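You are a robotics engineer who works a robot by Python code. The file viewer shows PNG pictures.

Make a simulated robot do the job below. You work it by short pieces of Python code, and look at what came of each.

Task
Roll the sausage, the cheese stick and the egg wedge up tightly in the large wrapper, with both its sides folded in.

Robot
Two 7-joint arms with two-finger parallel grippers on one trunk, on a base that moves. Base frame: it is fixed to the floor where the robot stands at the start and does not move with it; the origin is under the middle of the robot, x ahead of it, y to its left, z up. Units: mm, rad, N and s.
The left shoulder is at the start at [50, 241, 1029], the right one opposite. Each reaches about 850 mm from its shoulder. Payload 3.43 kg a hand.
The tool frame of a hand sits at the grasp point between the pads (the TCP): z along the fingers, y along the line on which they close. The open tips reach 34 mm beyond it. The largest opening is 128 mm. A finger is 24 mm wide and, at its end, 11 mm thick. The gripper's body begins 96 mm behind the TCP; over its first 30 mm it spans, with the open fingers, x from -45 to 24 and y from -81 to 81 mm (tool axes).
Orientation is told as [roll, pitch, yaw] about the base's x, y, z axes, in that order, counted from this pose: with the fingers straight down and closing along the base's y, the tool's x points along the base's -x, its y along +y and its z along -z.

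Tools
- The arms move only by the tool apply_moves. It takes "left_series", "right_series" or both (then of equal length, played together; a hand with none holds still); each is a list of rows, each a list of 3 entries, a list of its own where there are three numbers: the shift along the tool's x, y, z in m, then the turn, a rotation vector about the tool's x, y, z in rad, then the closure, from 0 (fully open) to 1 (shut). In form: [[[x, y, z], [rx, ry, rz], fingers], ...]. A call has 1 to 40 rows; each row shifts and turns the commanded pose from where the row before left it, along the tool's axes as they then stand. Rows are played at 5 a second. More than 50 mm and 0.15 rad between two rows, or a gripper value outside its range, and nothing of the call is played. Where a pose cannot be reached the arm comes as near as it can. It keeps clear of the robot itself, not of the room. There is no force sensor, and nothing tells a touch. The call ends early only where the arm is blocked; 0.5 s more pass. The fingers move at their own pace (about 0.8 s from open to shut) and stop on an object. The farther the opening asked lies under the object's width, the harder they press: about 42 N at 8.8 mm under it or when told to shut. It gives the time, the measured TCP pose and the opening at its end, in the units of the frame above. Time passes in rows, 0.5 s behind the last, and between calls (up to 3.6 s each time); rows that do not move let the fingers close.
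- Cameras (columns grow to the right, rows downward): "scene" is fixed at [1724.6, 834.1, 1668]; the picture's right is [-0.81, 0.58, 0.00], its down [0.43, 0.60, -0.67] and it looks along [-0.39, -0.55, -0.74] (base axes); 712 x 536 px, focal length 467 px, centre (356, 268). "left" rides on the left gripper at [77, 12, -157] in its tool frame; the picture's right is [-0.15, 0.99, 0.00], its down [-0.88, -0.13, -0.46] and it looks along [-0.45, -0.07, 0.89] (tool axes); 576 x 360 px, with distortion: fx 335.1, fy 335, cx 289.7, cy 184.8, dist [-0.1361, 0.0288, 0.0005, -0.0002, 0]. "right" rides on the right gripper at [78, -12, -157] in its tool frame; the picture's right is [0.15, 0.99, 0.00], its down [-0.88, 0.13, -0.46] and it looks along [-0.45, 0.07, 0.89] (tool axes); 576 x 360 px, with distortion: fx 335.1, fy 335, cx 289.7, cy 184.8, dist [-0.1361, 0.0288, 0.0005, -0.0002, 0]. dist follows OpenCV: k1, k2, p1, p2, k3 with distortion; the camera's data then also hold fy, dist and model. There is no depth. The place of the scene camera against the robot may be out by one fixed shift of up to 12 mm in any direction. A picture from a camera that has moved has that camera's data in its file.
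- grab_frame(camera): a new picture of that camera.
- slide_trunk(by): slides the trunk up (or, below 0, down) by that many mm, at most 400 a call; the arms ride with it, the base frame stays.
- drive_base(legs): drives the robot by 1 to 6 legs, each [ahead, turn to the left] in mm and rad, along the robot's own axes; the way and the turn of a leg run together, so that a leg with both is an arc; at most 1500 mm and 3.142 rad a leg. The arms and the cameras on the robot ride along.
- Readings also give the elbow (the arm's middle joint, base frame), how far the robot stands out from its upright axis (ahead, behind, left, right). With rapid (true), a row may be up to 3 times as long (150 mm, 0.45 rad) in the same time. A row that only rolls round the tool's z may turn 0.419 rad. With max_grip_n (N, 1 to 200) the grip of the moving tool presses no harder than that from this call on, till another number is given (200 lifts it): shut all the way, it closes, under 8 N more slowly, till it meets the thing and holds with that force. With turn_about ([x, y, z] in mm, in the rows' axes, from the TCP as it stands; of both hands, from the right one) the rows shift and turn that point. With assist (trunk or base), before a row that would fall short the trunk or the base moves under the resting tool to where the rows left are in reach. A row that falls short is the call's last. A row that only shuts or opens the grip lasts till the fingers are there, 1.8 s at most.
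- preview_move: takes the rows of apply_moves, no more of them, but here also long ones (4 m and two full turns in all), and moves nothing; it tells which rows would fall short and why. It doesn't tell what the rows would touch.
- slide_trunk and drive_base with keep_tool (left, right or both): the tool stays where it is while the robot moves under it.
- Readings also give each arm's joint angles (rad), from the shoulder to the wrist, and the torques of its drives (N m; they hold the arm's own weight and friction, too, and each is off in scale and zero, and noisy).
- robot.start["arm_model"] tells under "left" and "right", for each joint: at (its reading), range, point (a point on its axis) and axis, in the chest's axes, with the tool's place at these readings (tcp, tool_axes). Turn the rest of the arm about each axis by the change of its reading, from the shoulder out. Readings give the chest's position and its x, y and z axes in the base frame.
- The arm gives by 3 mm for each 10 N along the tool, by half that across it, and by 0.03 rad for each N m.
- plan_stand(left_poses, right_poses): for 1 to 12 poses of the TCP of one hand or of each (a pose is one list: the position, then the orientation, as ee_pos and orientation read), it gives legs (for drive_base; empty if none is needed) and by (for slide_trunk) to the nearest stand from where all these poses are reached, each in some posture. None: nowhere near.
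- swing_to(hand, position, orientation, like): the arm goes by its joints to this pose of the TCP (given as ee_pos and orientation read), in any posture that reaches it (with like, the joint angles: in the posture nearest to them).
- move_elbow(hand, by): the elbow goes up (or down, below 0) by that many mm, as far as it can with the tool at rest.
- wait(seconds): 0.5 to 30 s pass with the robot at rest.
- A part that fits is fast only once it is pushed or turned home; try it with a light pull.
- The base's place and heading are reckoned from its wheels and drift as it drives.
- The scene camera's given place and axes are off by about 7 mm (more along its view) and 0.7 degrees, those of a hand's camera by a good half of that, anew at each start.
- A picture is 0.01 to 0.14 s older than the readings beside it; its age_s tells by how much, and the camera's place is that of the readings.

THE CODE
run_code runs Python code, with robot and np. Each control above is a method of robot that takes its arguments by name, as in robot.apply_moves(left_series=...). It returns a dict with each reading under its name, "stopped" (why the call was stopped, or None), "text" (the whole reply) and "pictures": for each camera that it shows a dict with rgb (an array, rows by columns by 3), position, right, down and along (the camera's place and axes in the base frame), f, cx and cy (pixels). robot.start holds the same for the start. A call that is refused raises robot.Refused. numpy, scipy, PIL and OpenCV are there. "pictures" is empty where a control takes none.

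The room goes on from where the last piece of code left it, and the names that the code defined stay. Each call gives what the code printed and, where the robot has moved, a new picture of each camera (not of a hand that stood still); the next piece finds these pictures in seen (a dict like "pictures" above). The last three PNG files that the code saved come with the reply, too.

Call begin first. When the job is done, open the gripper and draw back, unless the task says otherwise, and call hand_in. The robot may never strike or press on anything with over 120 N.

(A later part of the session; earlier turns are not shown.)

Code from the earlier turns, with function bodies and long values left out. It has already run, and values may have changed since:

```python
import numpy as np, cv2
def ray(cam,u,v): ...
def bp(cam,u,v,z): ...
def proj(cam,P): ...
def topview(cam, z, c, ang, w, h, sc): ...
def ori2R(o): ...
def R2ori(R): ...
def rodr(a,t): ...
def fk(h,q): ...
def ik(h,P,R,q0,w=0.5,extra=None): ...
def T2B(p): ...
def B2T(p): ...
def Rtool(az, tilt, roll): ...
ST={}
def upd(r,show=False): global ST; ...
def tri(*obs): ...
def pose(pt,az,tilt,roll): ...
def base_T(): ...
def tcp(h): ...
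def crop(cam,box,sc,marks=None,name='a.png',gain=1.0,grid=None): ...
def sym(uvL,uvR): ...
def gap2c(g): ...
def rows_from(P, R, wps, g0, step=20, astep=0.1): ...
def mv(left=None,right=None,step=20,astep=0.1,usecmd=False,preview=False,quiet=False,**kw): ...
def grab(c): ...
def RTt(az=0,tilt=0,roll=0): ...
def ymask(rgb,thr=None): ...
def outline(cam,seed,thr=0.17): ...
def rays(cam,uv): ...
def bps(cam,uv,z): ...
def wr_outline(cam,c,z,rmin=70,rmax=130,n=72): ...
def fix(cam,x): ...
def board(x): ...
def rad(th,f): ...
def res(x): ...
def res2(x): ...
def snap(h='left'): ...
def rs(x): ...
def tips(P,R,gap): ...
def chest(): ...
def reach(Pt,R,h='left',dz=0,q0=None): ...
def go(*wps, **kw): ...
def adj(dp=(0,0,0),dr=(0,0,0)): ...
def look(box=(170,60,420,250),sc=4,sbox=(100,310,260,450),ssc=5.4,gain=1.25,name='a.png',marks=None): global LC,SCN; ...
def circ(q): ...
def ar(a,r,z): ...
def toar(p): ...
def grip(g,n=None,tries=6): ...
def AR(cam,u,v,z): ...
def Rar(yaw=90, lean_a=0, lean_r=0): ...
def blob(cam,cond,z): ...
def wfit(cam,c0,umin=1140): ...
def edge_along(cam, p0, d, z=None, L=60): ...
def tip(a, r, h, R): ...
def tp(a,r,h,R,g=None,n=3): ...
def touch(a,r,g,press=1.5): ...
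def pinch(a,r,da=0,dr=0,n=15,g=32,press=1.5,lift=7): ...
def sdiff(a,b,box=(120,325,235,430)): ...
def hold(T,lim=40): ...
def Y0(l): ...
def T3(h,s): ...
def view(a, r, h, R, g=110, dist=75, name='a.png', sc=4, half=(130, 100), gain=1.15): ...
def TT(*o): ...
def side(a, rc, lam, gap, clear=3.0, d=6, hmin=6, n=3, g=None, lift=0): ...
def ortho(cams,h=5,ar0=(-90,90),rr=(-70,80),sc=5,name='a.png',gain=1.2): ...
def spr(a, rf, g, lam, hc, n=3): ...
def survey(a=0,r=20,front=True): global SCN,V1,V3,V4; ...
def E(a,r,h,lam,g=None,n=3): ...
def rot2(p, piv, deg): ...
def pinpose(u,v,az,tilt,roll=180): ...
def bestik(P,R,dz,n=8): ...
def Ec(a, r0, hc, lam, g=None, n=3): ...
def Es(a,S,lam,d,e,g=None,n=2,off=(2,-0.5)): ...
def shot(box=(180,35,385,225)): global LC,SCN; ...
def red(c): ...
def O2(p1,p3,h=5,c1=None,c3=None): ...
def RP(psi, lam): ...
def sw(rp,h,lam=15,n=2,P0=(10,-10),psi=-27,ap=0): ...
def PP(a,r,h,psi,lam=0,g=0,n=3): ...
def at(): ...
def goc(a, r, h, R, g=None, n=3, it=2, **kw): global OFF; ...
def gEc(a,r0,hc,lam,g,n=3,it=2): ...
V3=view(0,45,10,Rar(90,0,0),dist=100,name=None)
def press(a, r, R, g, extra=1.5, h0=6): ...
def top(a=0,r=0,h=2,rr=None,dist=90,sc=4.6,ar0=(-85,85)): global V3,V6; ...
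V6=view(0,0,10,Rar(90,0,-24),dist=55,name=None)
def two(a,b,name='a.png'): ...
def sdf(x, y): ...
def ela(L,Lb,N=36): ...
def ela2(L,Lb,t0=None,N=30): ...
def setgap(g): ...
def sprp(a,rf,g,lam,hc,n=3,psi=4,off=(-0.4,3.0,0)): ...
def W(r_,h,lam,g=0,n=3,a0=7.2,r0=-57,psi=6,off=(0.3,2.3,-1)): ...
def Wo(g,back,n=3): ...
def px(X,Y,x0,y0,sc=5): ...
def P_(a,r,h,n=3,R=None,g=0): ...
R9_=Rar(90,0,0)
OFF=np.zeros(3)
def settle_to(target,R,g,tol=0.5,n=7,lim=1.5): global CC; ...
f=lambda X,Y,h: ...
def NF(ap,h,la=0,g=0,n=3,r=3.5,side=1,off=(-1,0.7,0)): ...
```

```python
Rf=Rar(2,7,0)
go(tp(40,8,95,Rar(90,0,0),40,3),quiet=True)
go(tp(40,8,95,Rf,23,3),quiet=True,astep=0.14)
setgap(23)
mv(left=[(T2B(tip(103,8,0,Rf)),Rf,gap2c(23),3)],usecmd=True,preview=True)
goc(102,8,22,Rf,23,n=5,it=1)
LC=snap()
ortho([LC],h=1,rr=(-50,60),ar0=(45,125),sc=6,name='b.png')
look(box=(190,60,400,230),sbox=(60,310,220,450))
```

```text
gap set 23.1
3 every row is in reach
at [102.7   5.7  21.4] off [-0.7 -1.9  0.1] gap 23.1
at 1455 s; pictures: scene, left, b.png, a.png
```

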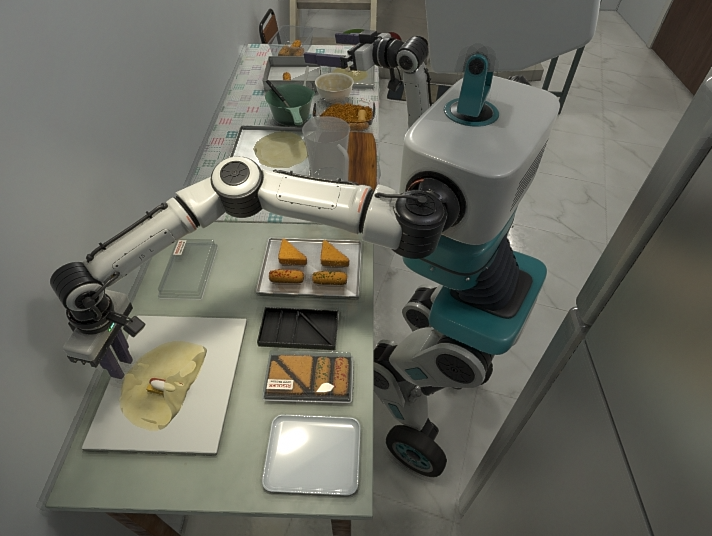

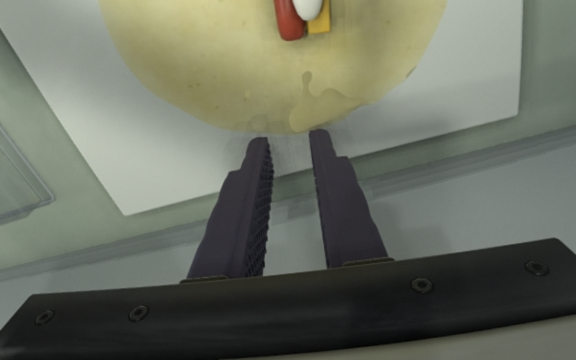

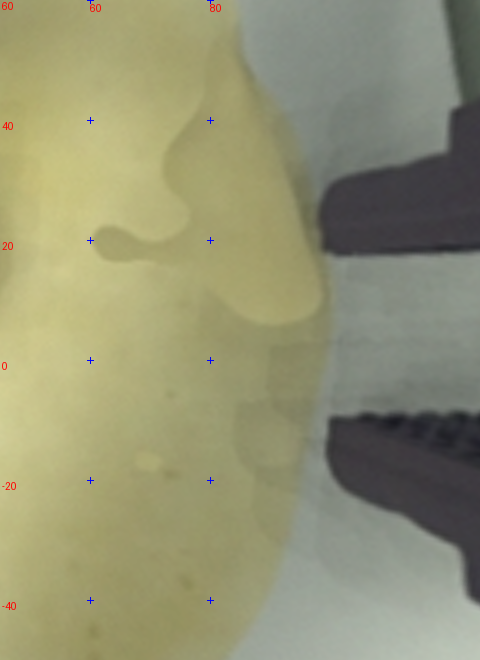

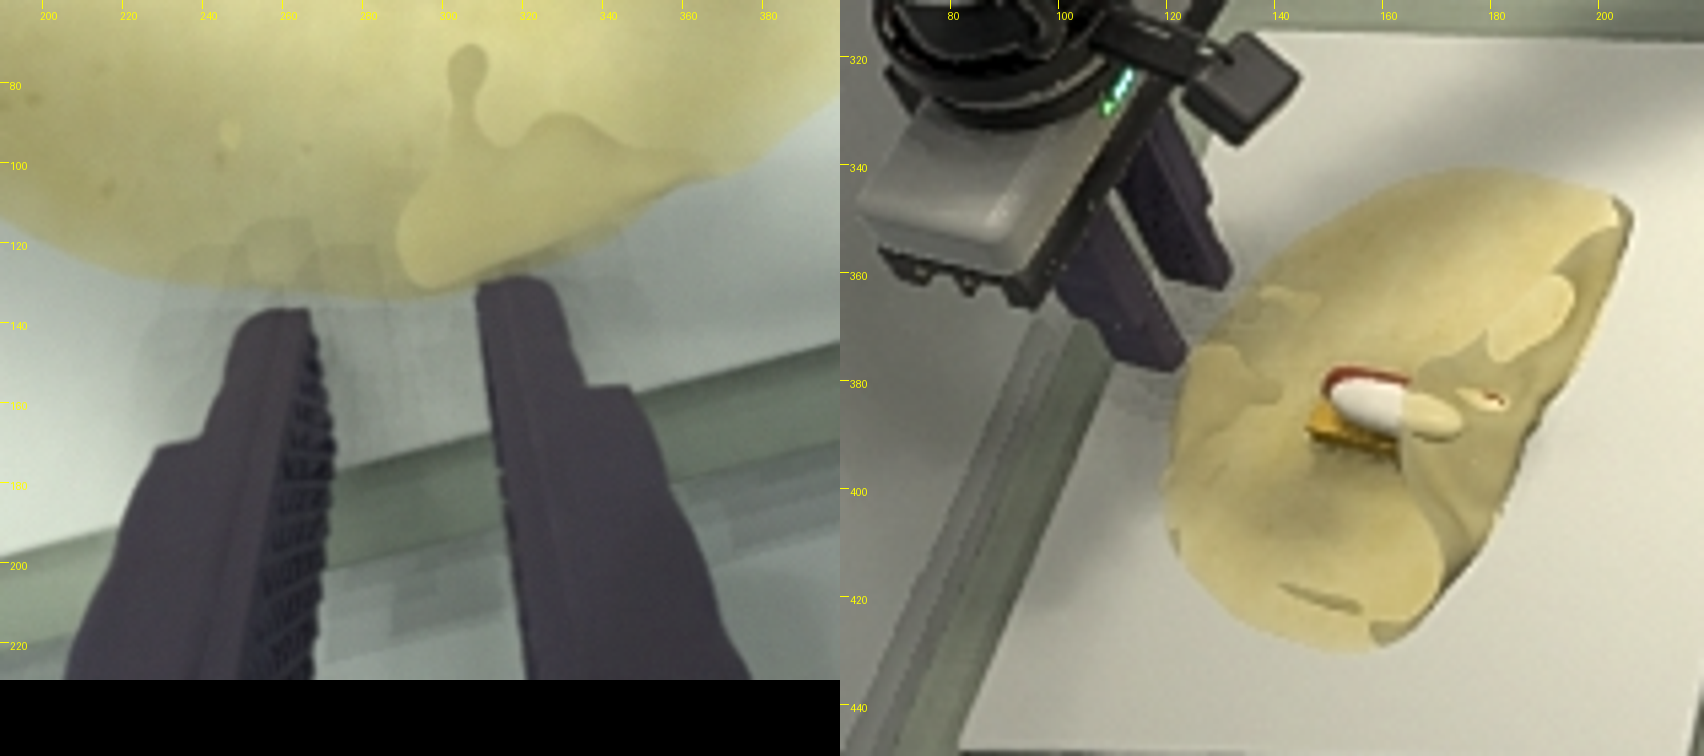

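```python
cP=press(102.5,6,Rf,23,extra=1.3,h0=7)
go(tp(*cP,Rf,12,3),tp(*cP,Rf,0,3),tp(*cP,Rf,0,3),quiet=True,max_grip_n=15);print(at(),ST['left_finger_gap'])
go(tp(cP[0]-2,cP[1],cP[2]+12,Rf,0,3),quiet=True);print(at(),ST['left_finger_gap'])
look(box=(170,20,420,200),sbox=(60,310,220,450))
```

```text
at [102.7   6.4   6.8] off [-0.7 -0.5 -0.1] gap 23.1
pressed [103.3   6.    1.2] cmd 2.3 free offset -0.1
[103.2   6.    1.2] 0.9
[100.3   6.2  14.5] 0.9
at 1463 s; pictures: scene, left, a.png
```

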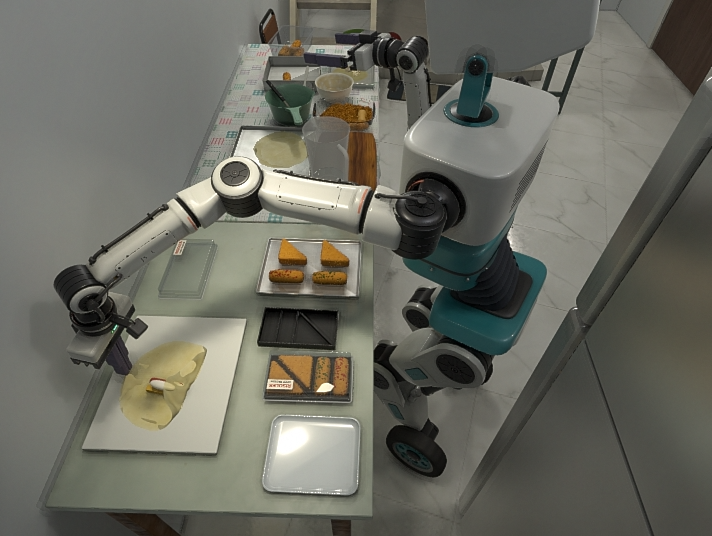

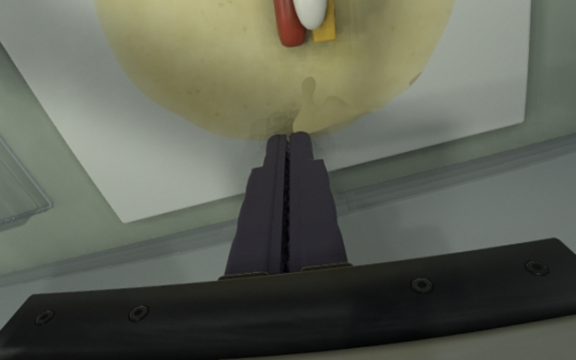

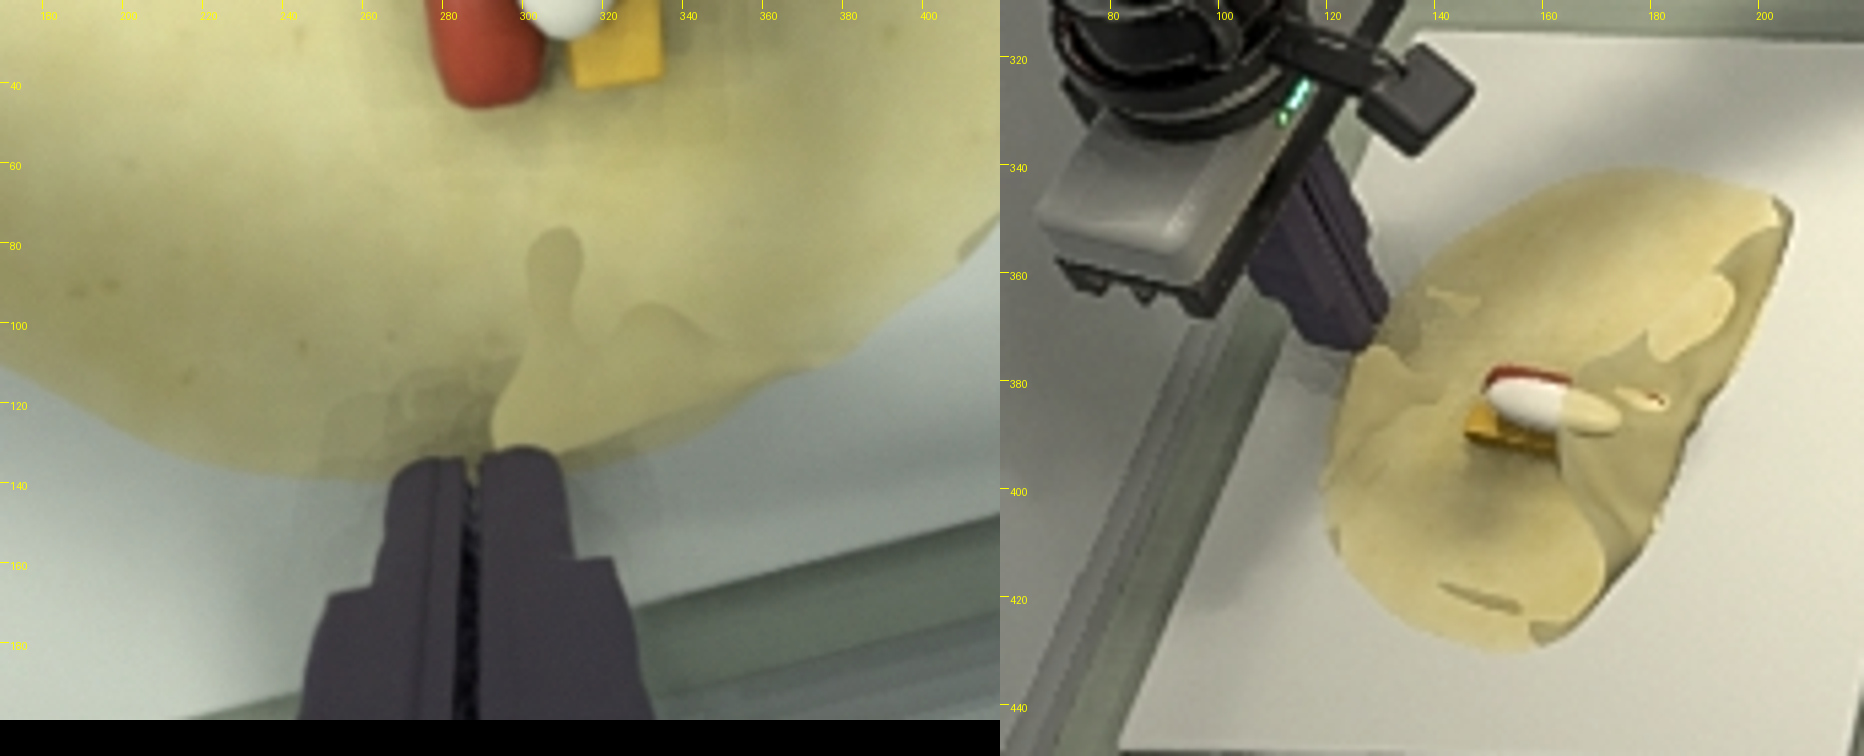

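```python
setgap(23)
goc(102,6,7,Rf,23,n=3)
c=np.array([102,6,7])-OFF
for hh in (3,1,-1.2):
    go(tp(c[0],c[1],hh,Rf,23,2),quiet=True);print(hh,at())
cP=np.array([c[0],c[1],-1.2])
look(box=(170,20,420,200),sbox=(60,310,220,450),name='b.png')
go(tp(*cP,Rf,12,3),tp(*cP,Rf,0,3),tp(*cP,Rf,0,3),quiet=True,max_grip_n=15);print(at(),ST['left_finger_gap'])
go(tp(cP[0]-2,cP[1],cP[2]+14,Rf,0,3),quiet=True);print(at(),ST['left_finger_gap'])
look(box=(170,20,420,200),sbox=(60,310,220,450))
```

```text
gap set 22.9
at [101.    5.8   7.3] off [-0.2  0.9  0.6] gap 22.9
3 [99.8  6.2  3.4]
1 [100.3   6.6   1.6]
-1.2 [101.7   5.4   2.8]
[101.7   4.9   2.9] 1.5
[98.9  6.  12.6] 1.4
at 1472 s; pictures: scene, b.png, a.png
```

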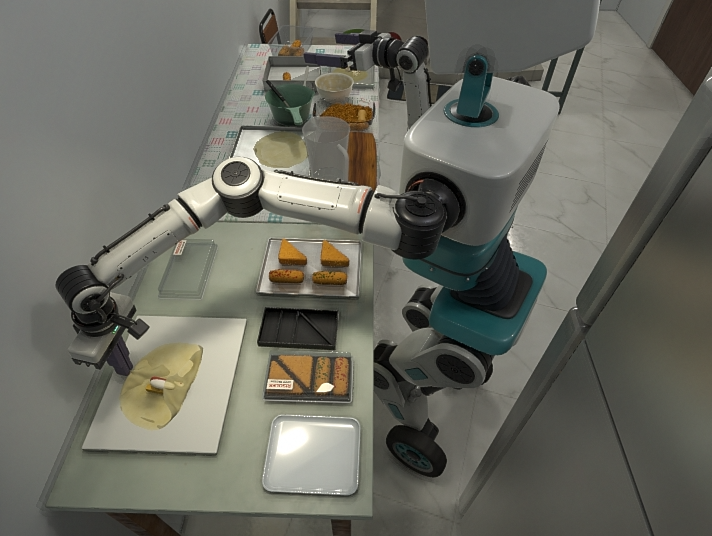

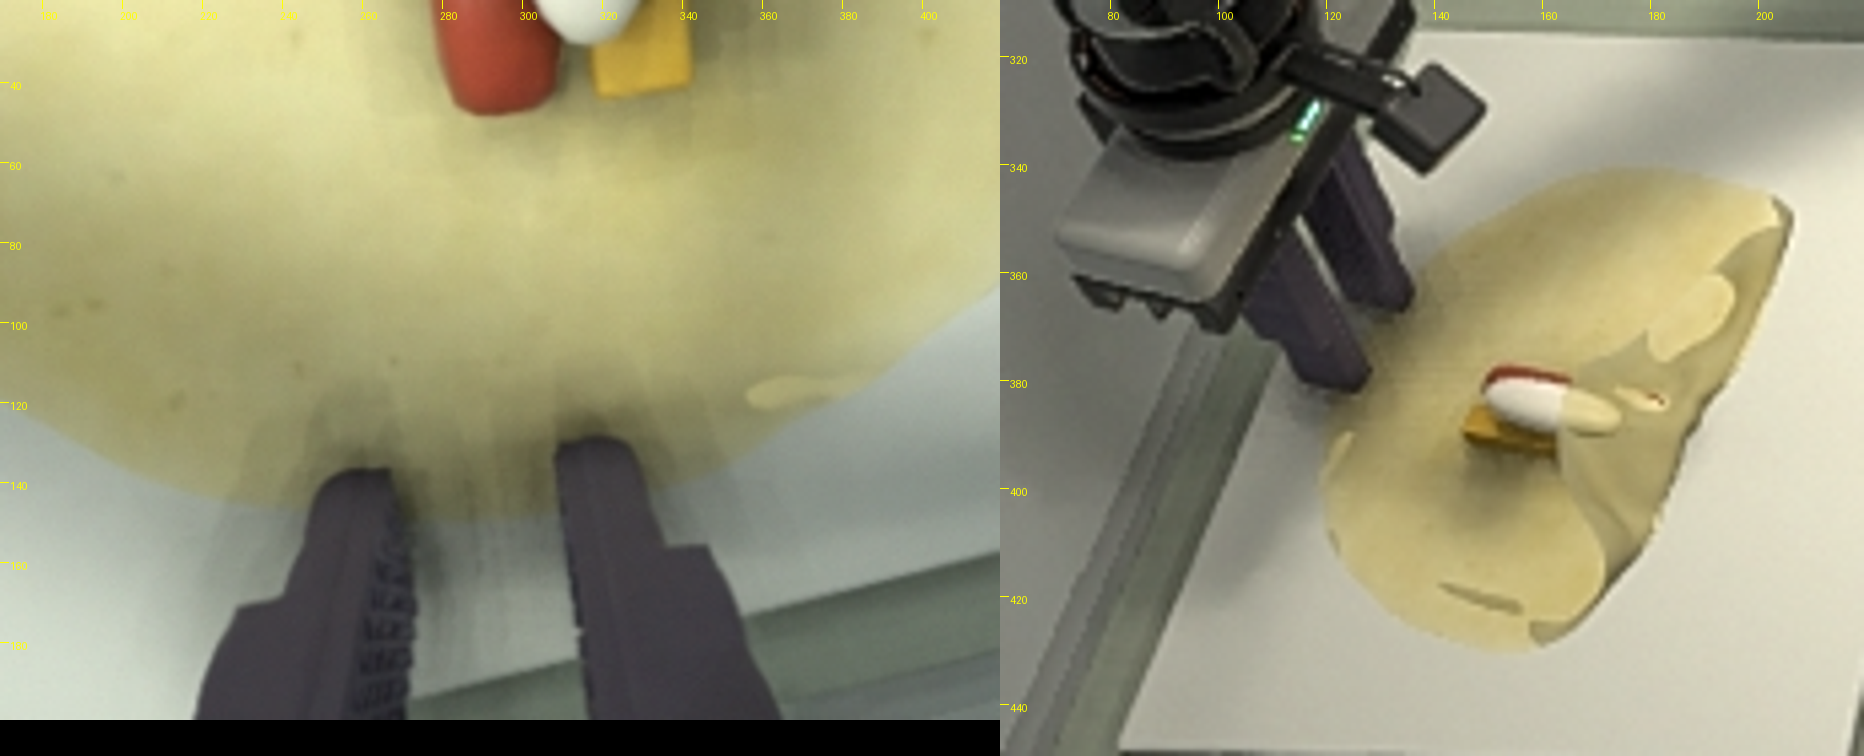

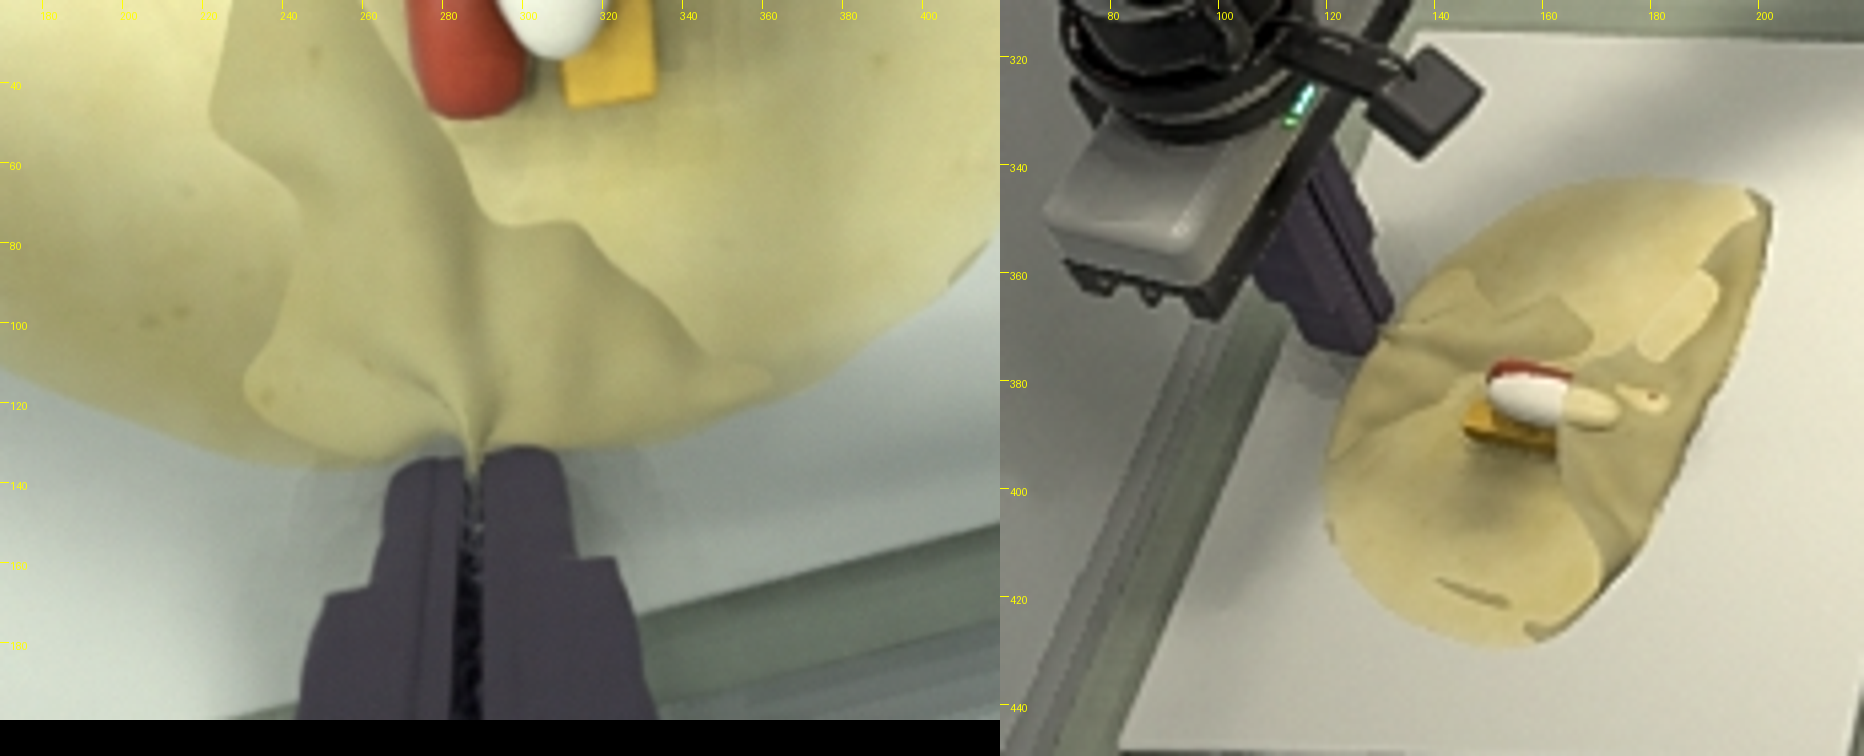

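```python
def FF(ap,h,la=0,g=0,n=3,r=6,yaw=2,off=(-0.5,0.3,0)):
    s,c=np.sin(np.radians(la)),np.cos(np.radians(la))
    return tp(ap+8*c-off[0],r-off[1],h+8*s-off[2],Rar(yaw,la,0),g,n)
mv(left=[(T2B(tip(25,6,48,Rar(2,45,0))),Rar(2,45,0),gap2c(0),3)],usecmd=True,preview=True)
go(FF(85,20,9),FF(76,32,13),FF(63,42,19),FF(48,47,26),quiet=True);print(at(),ST['left_finger_gap'])
look(box=(150,20,450,240),sc=3.3)
```

```text
5 every row is in reach
[54.1  5.  49.9] 1.4
at 1475 s; pictures: scene, left, a.png
```

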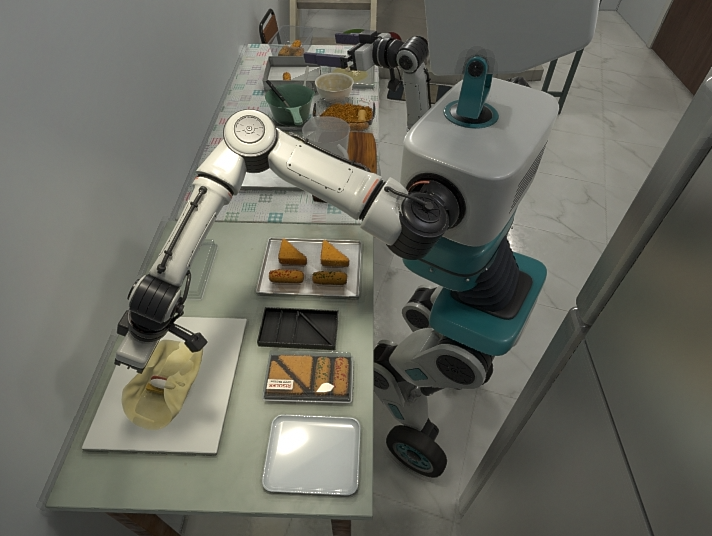

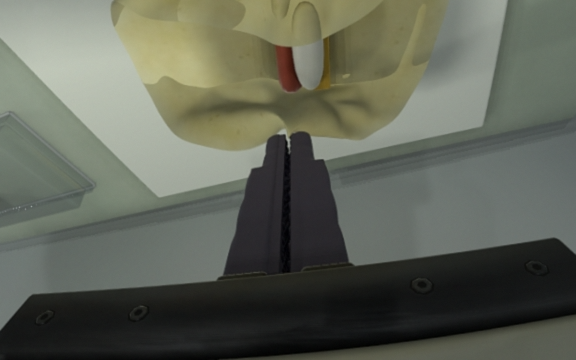

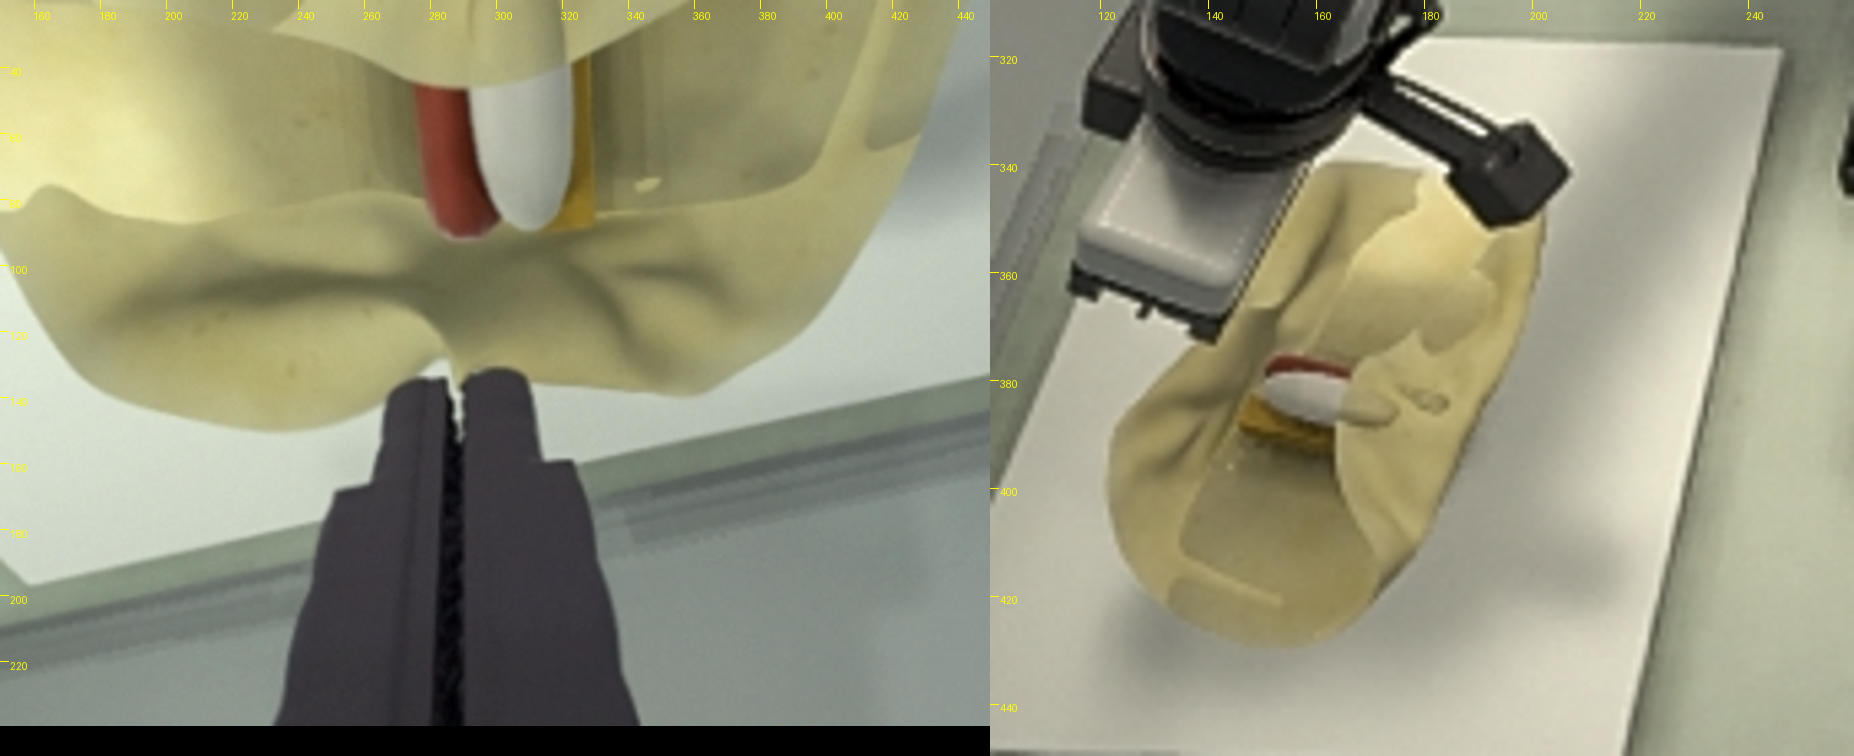

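```python
go(FF(37,50,32),FF(26,50,38),quiet=True);print(at(),ST['left_finger_gap'])
look(box=(150,20,450,240),sc=3.3)
```

```text
[31.9  6.8 54.5] 1.4
at 1477 s; pictures: scene, left, a.png
```

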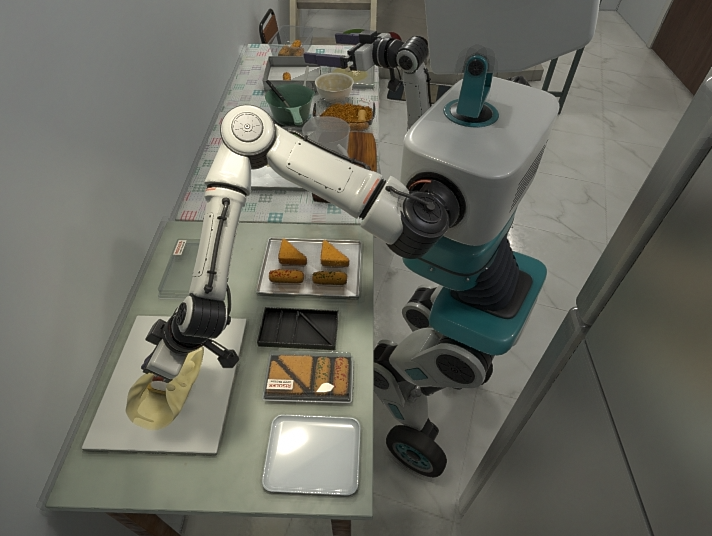

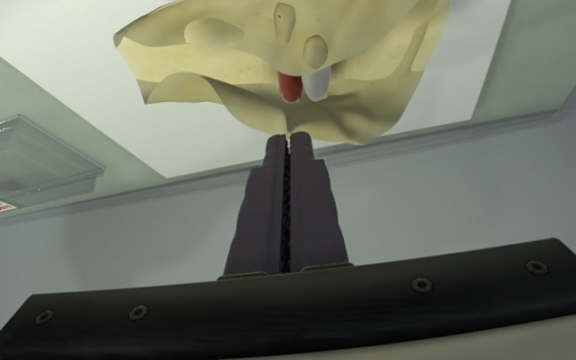

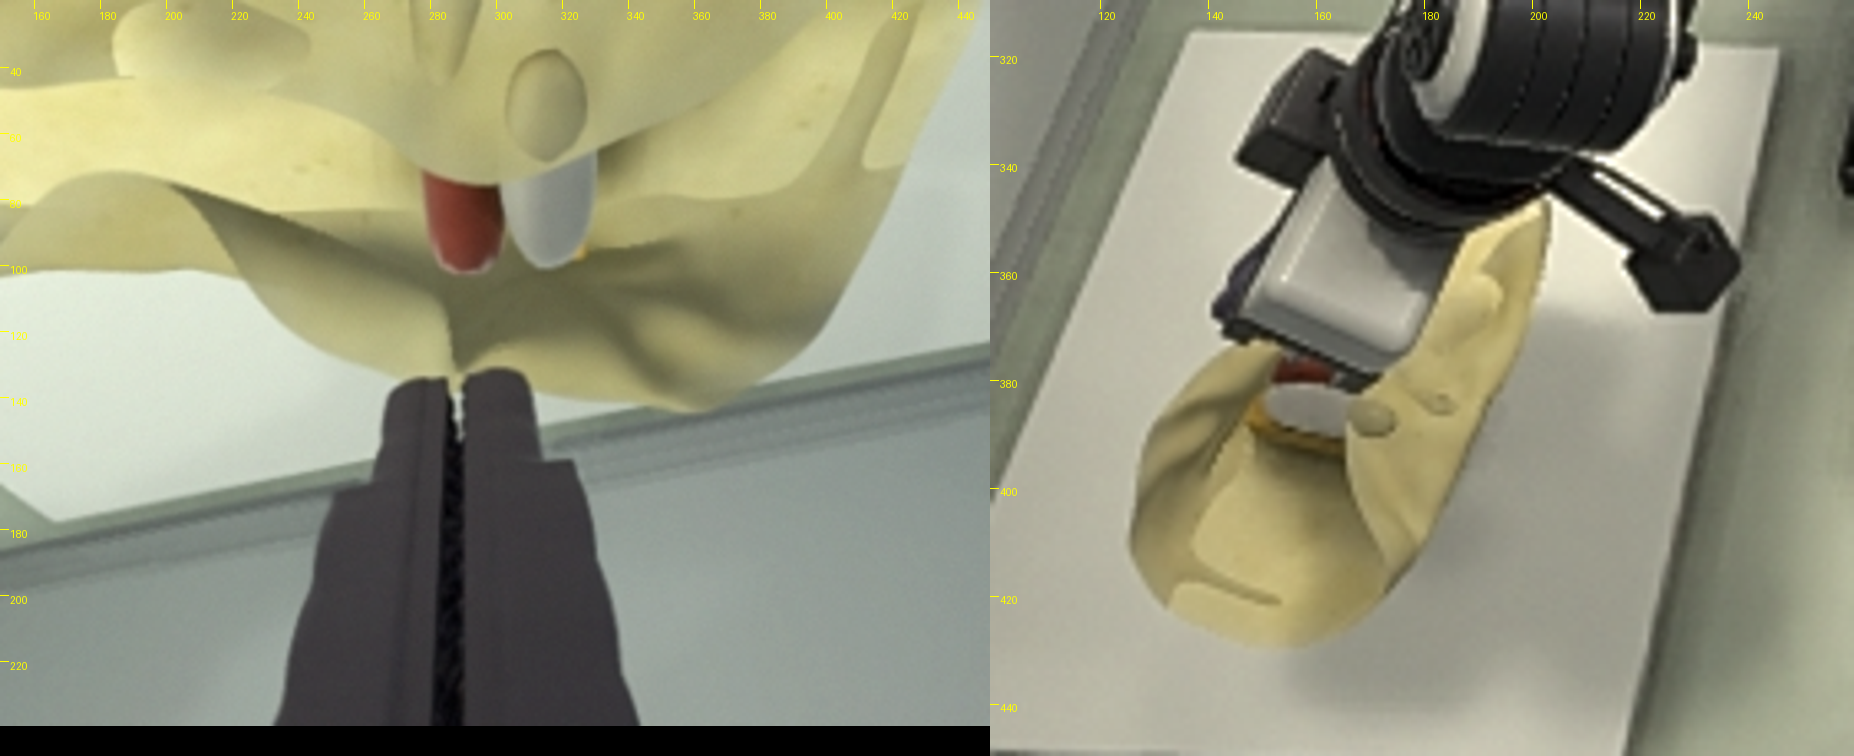

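```python
go(FF(18,46,38),FF(11,41,38),quiet=True);print(at(),ST['left_finger_gap'])
look(box=(150,20,450,240),sc=3.3)
```

```text
[16.7  7.6 44.7] 1.4
at 1478 s; pictures: scene, left, a.png
```

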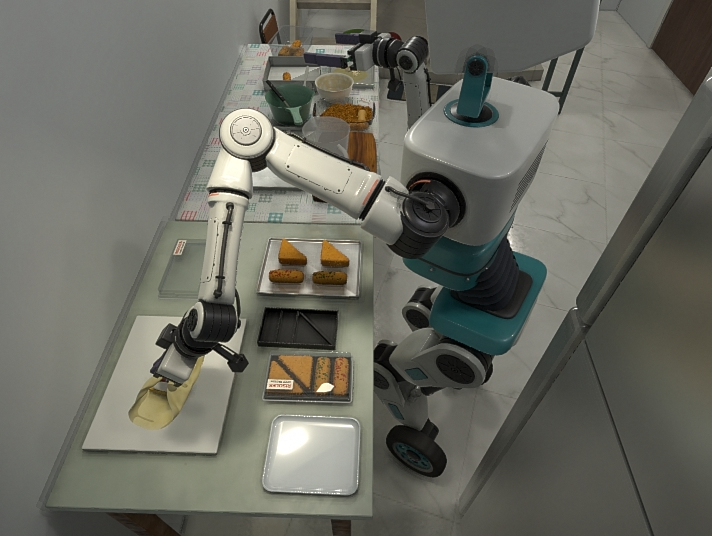

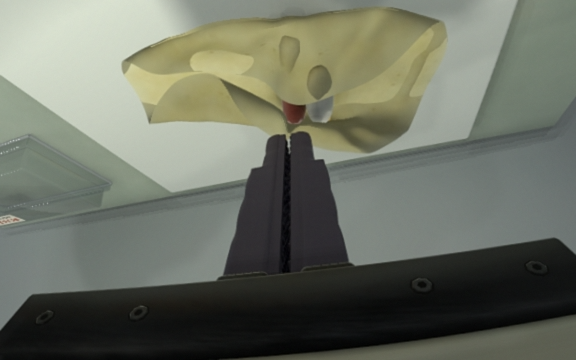

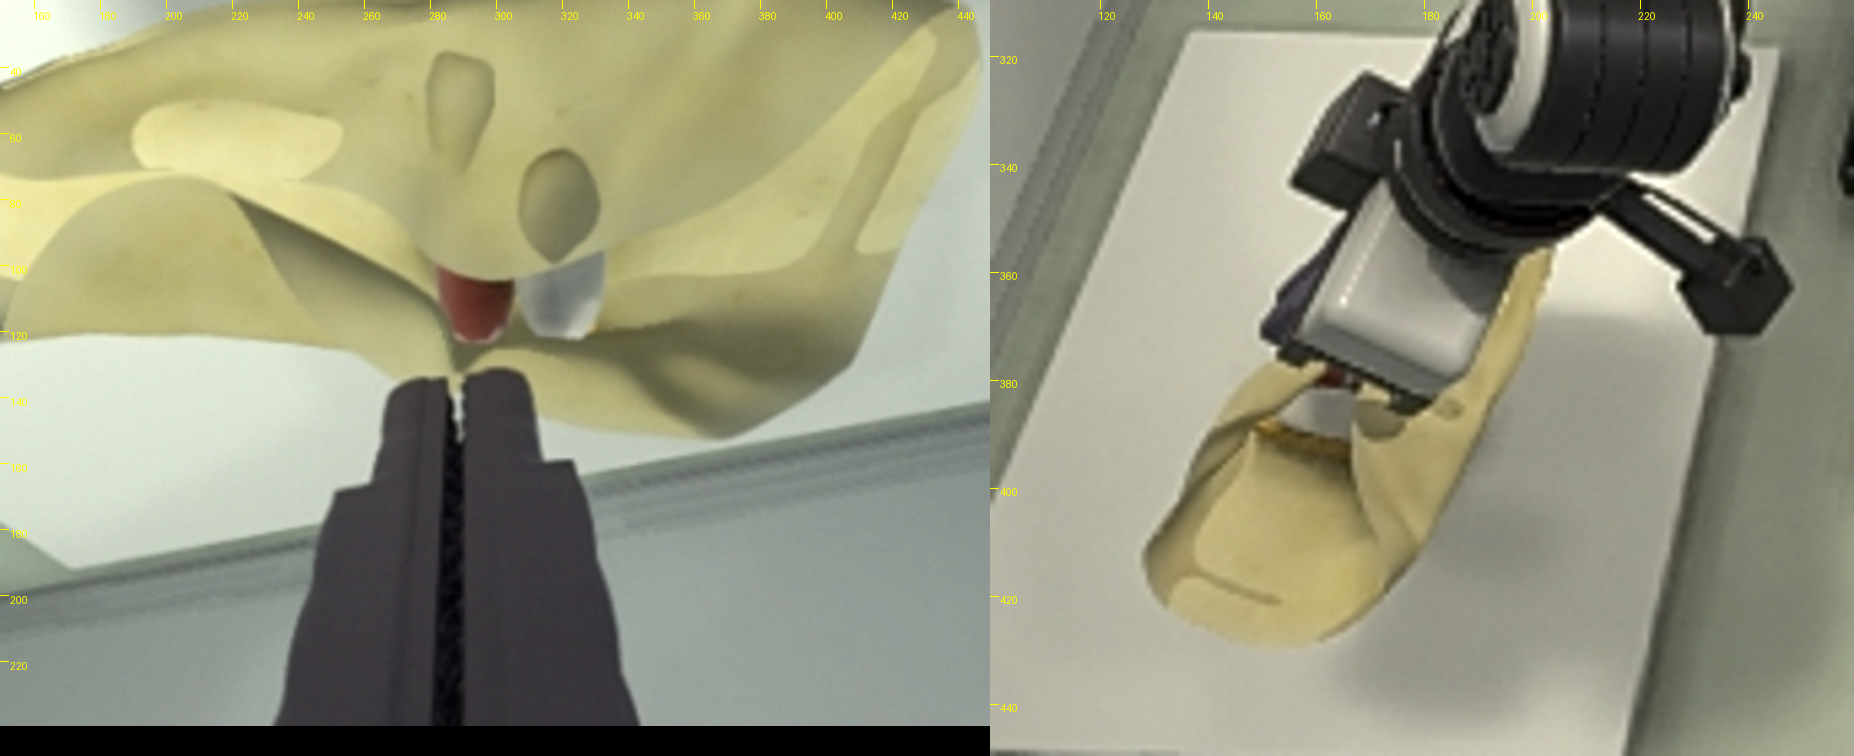

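```python
go(FF(6,37,38,r=2),quiet=True);print(at(),ST['left_finger_gap'])
look(box=(150,20,450,240),sc=3.3)
```

```text
[11.3  1.7 42.5] 1.4
at 1479 s; pictures: scene, left, a.png
```

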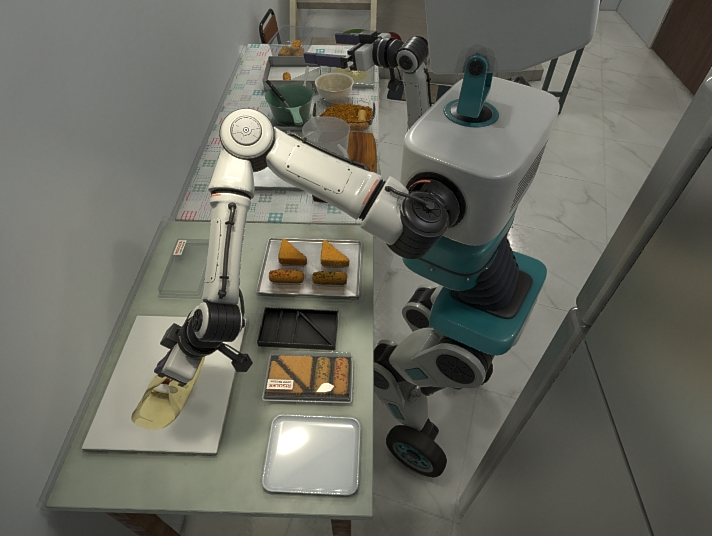

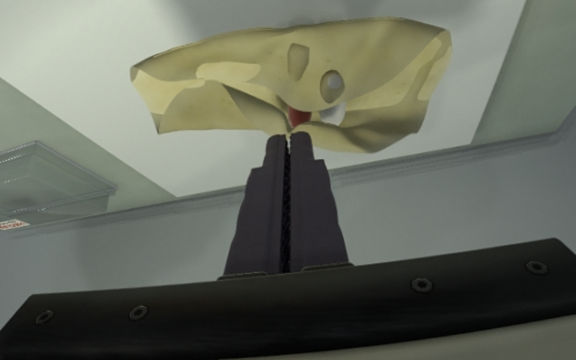

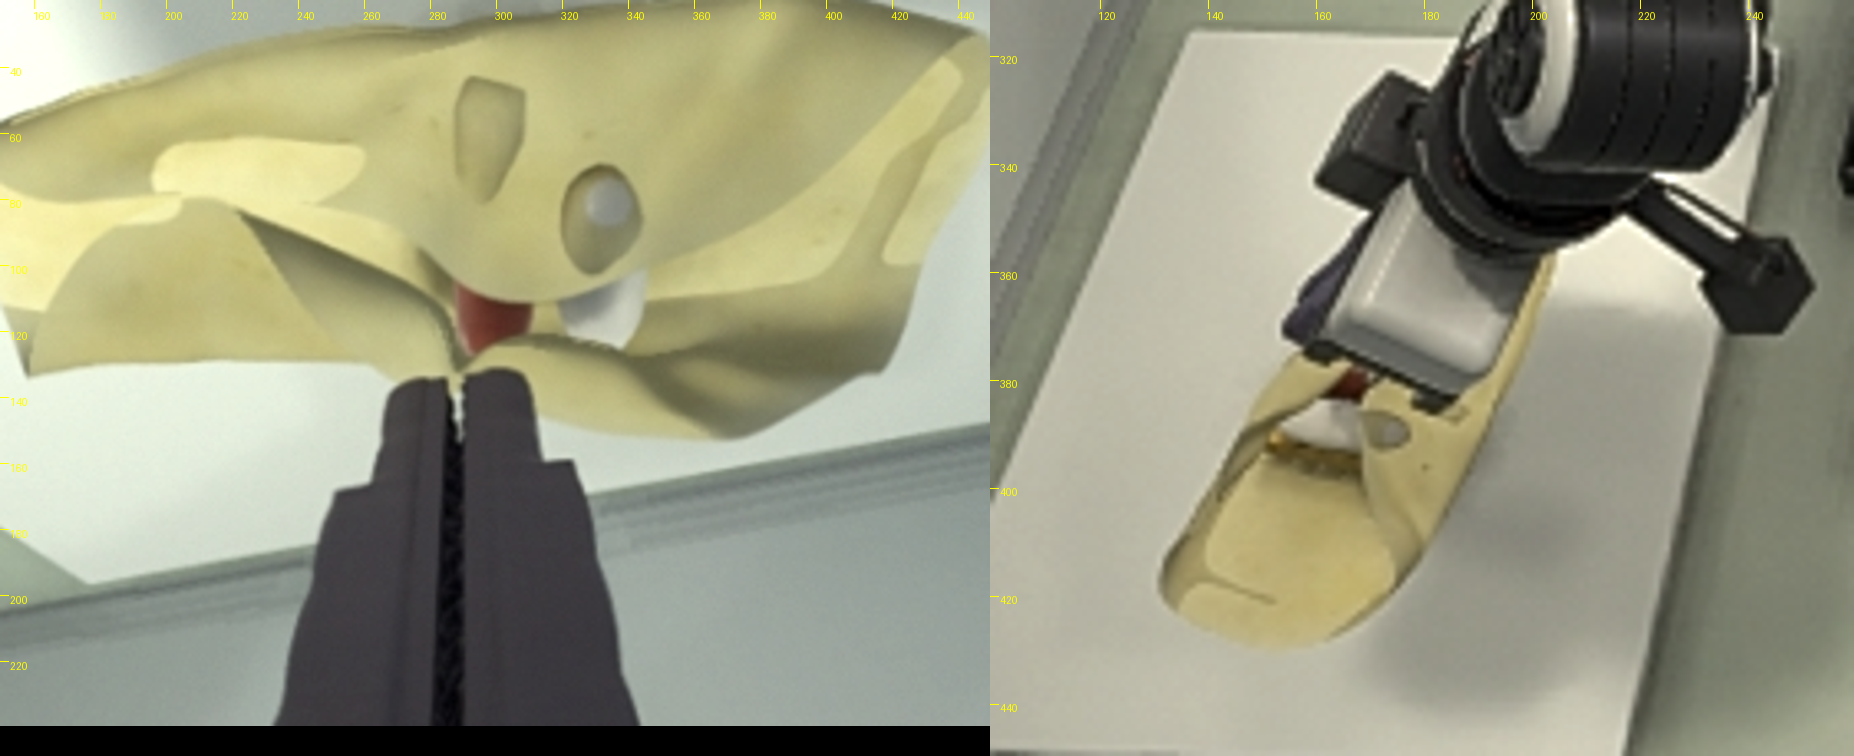

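```python
go(FF(6,37,38,r=3,g=8),FF(6,38,38,r=3,g=18),FF(6,38,38,r=3,g=18,n=2),quiet=True,max_grip_n=200);print(at(),ST['left_finger_gap'])
look(box=(150,20,450,240),sc=3.3,name='b.png')
go(FF(-5,58,34,g=22),FF(-5,85,0,g=80,r=15,n=5),quiet=True)
go(tp(0,10,95,Rar(90,0,0),110,4),quiet=True,astep=0.14)
top(5,10,h=10,rr=(-100,115),sc=4.4,ar0=(-75,105),dist=100)
```

```text
[11.4  3.5 43.4] 17.7
at 1488 s; pictures: scene, left, b.png, a.png
```

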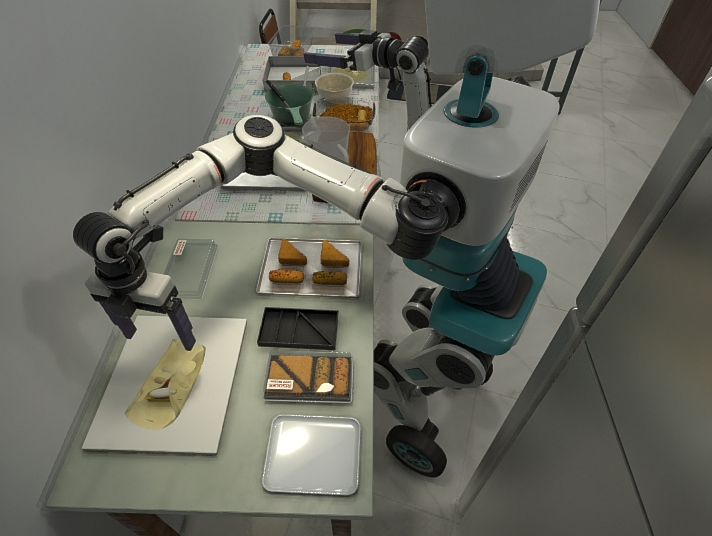

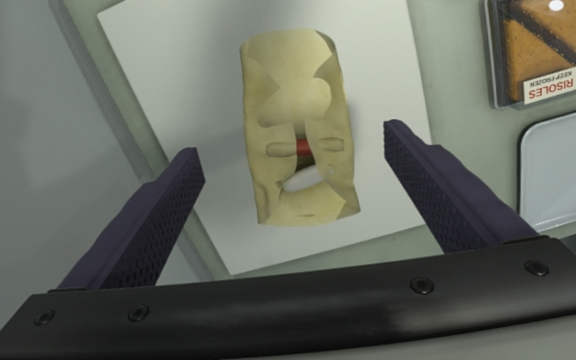

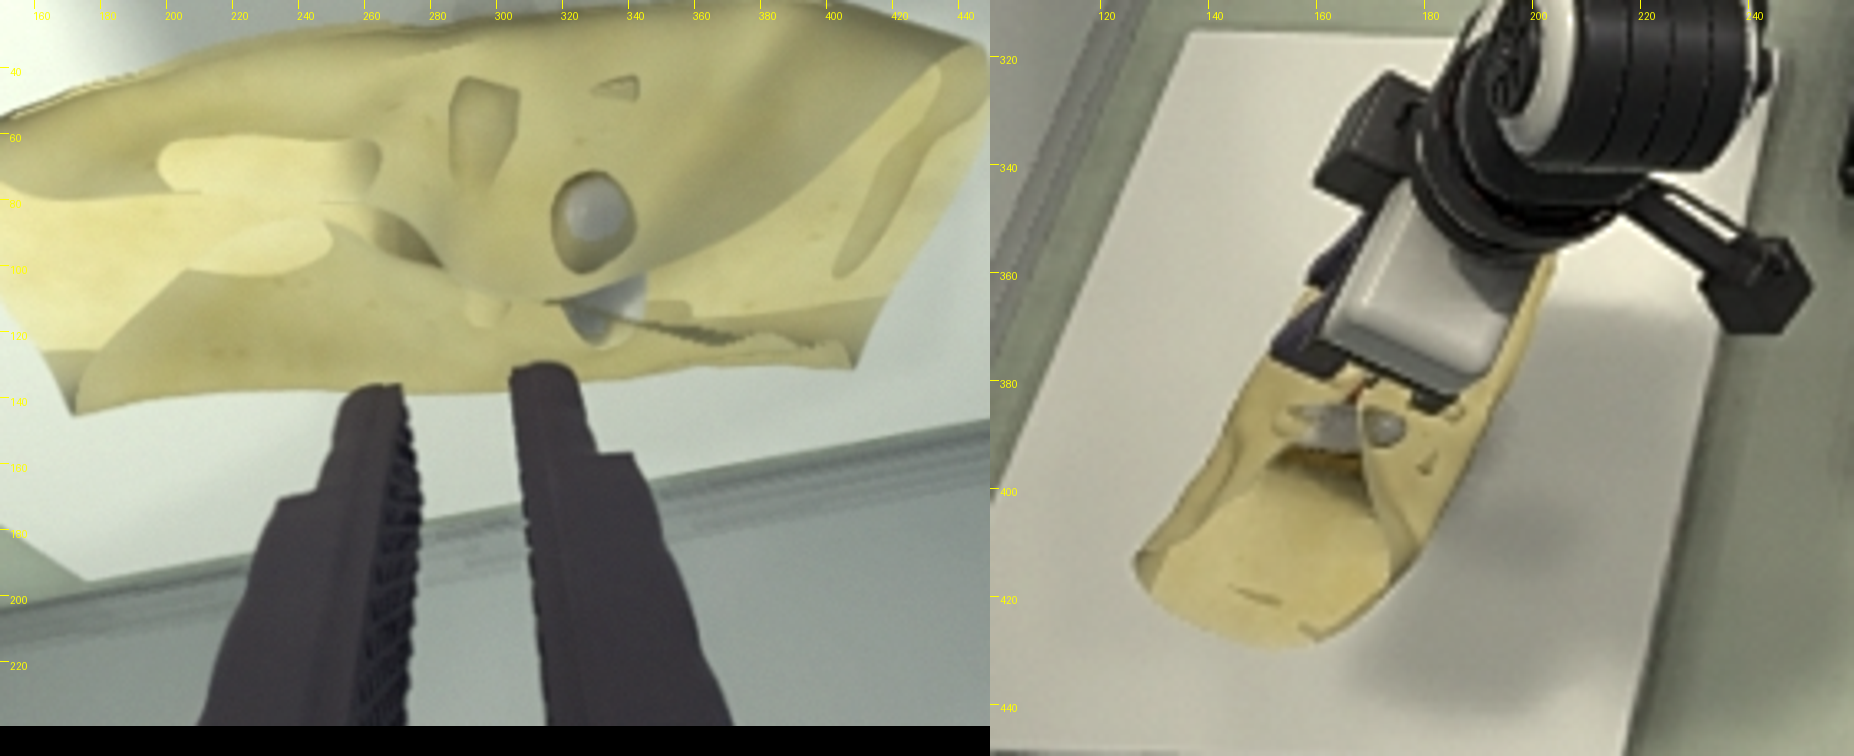

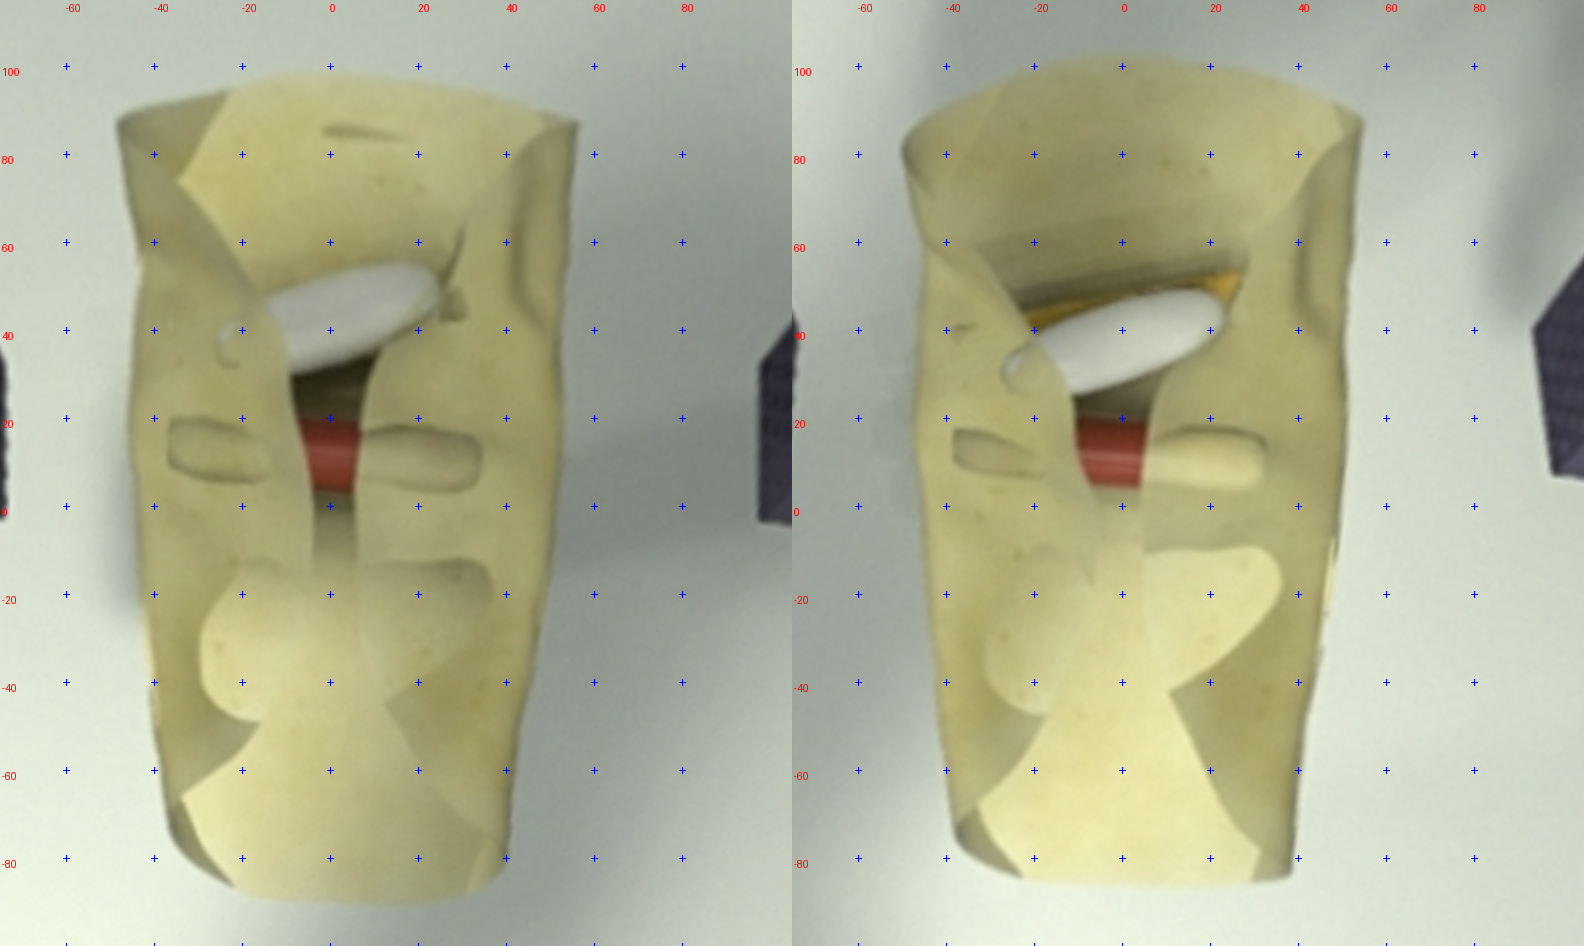

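```python
def SF(af,h,an=-58,r=-9,n=3,off=(-1,0.7,0)):
    # far finger's inner face at af, near finger's inner face at an
    return tp((af+an)/2-off[0],r-off[1],h-off[2],R9_,af-an,n)
go(SF(-5,50),quiet=True)
setgap(53)
goc(-31.5,-9,26,R9_,53,n=3)
look(box=(150,40,450,260),sc=3.3,name='b.png')
oS=OFF.copy()
go(SF(-5,4.5,n=5,off=oS),quiet=True);print(at())
look(box=(150,40,450,260),sc=3.3)
```

```text
gap set 52.7
at [-32.4  -7.6  25.9] off [-1.5  1.1 -0.5] gap 52.7
[-29.1  -8.3   3.2]
at 1493 s; pictures: scene, left, b.png, a.png
```

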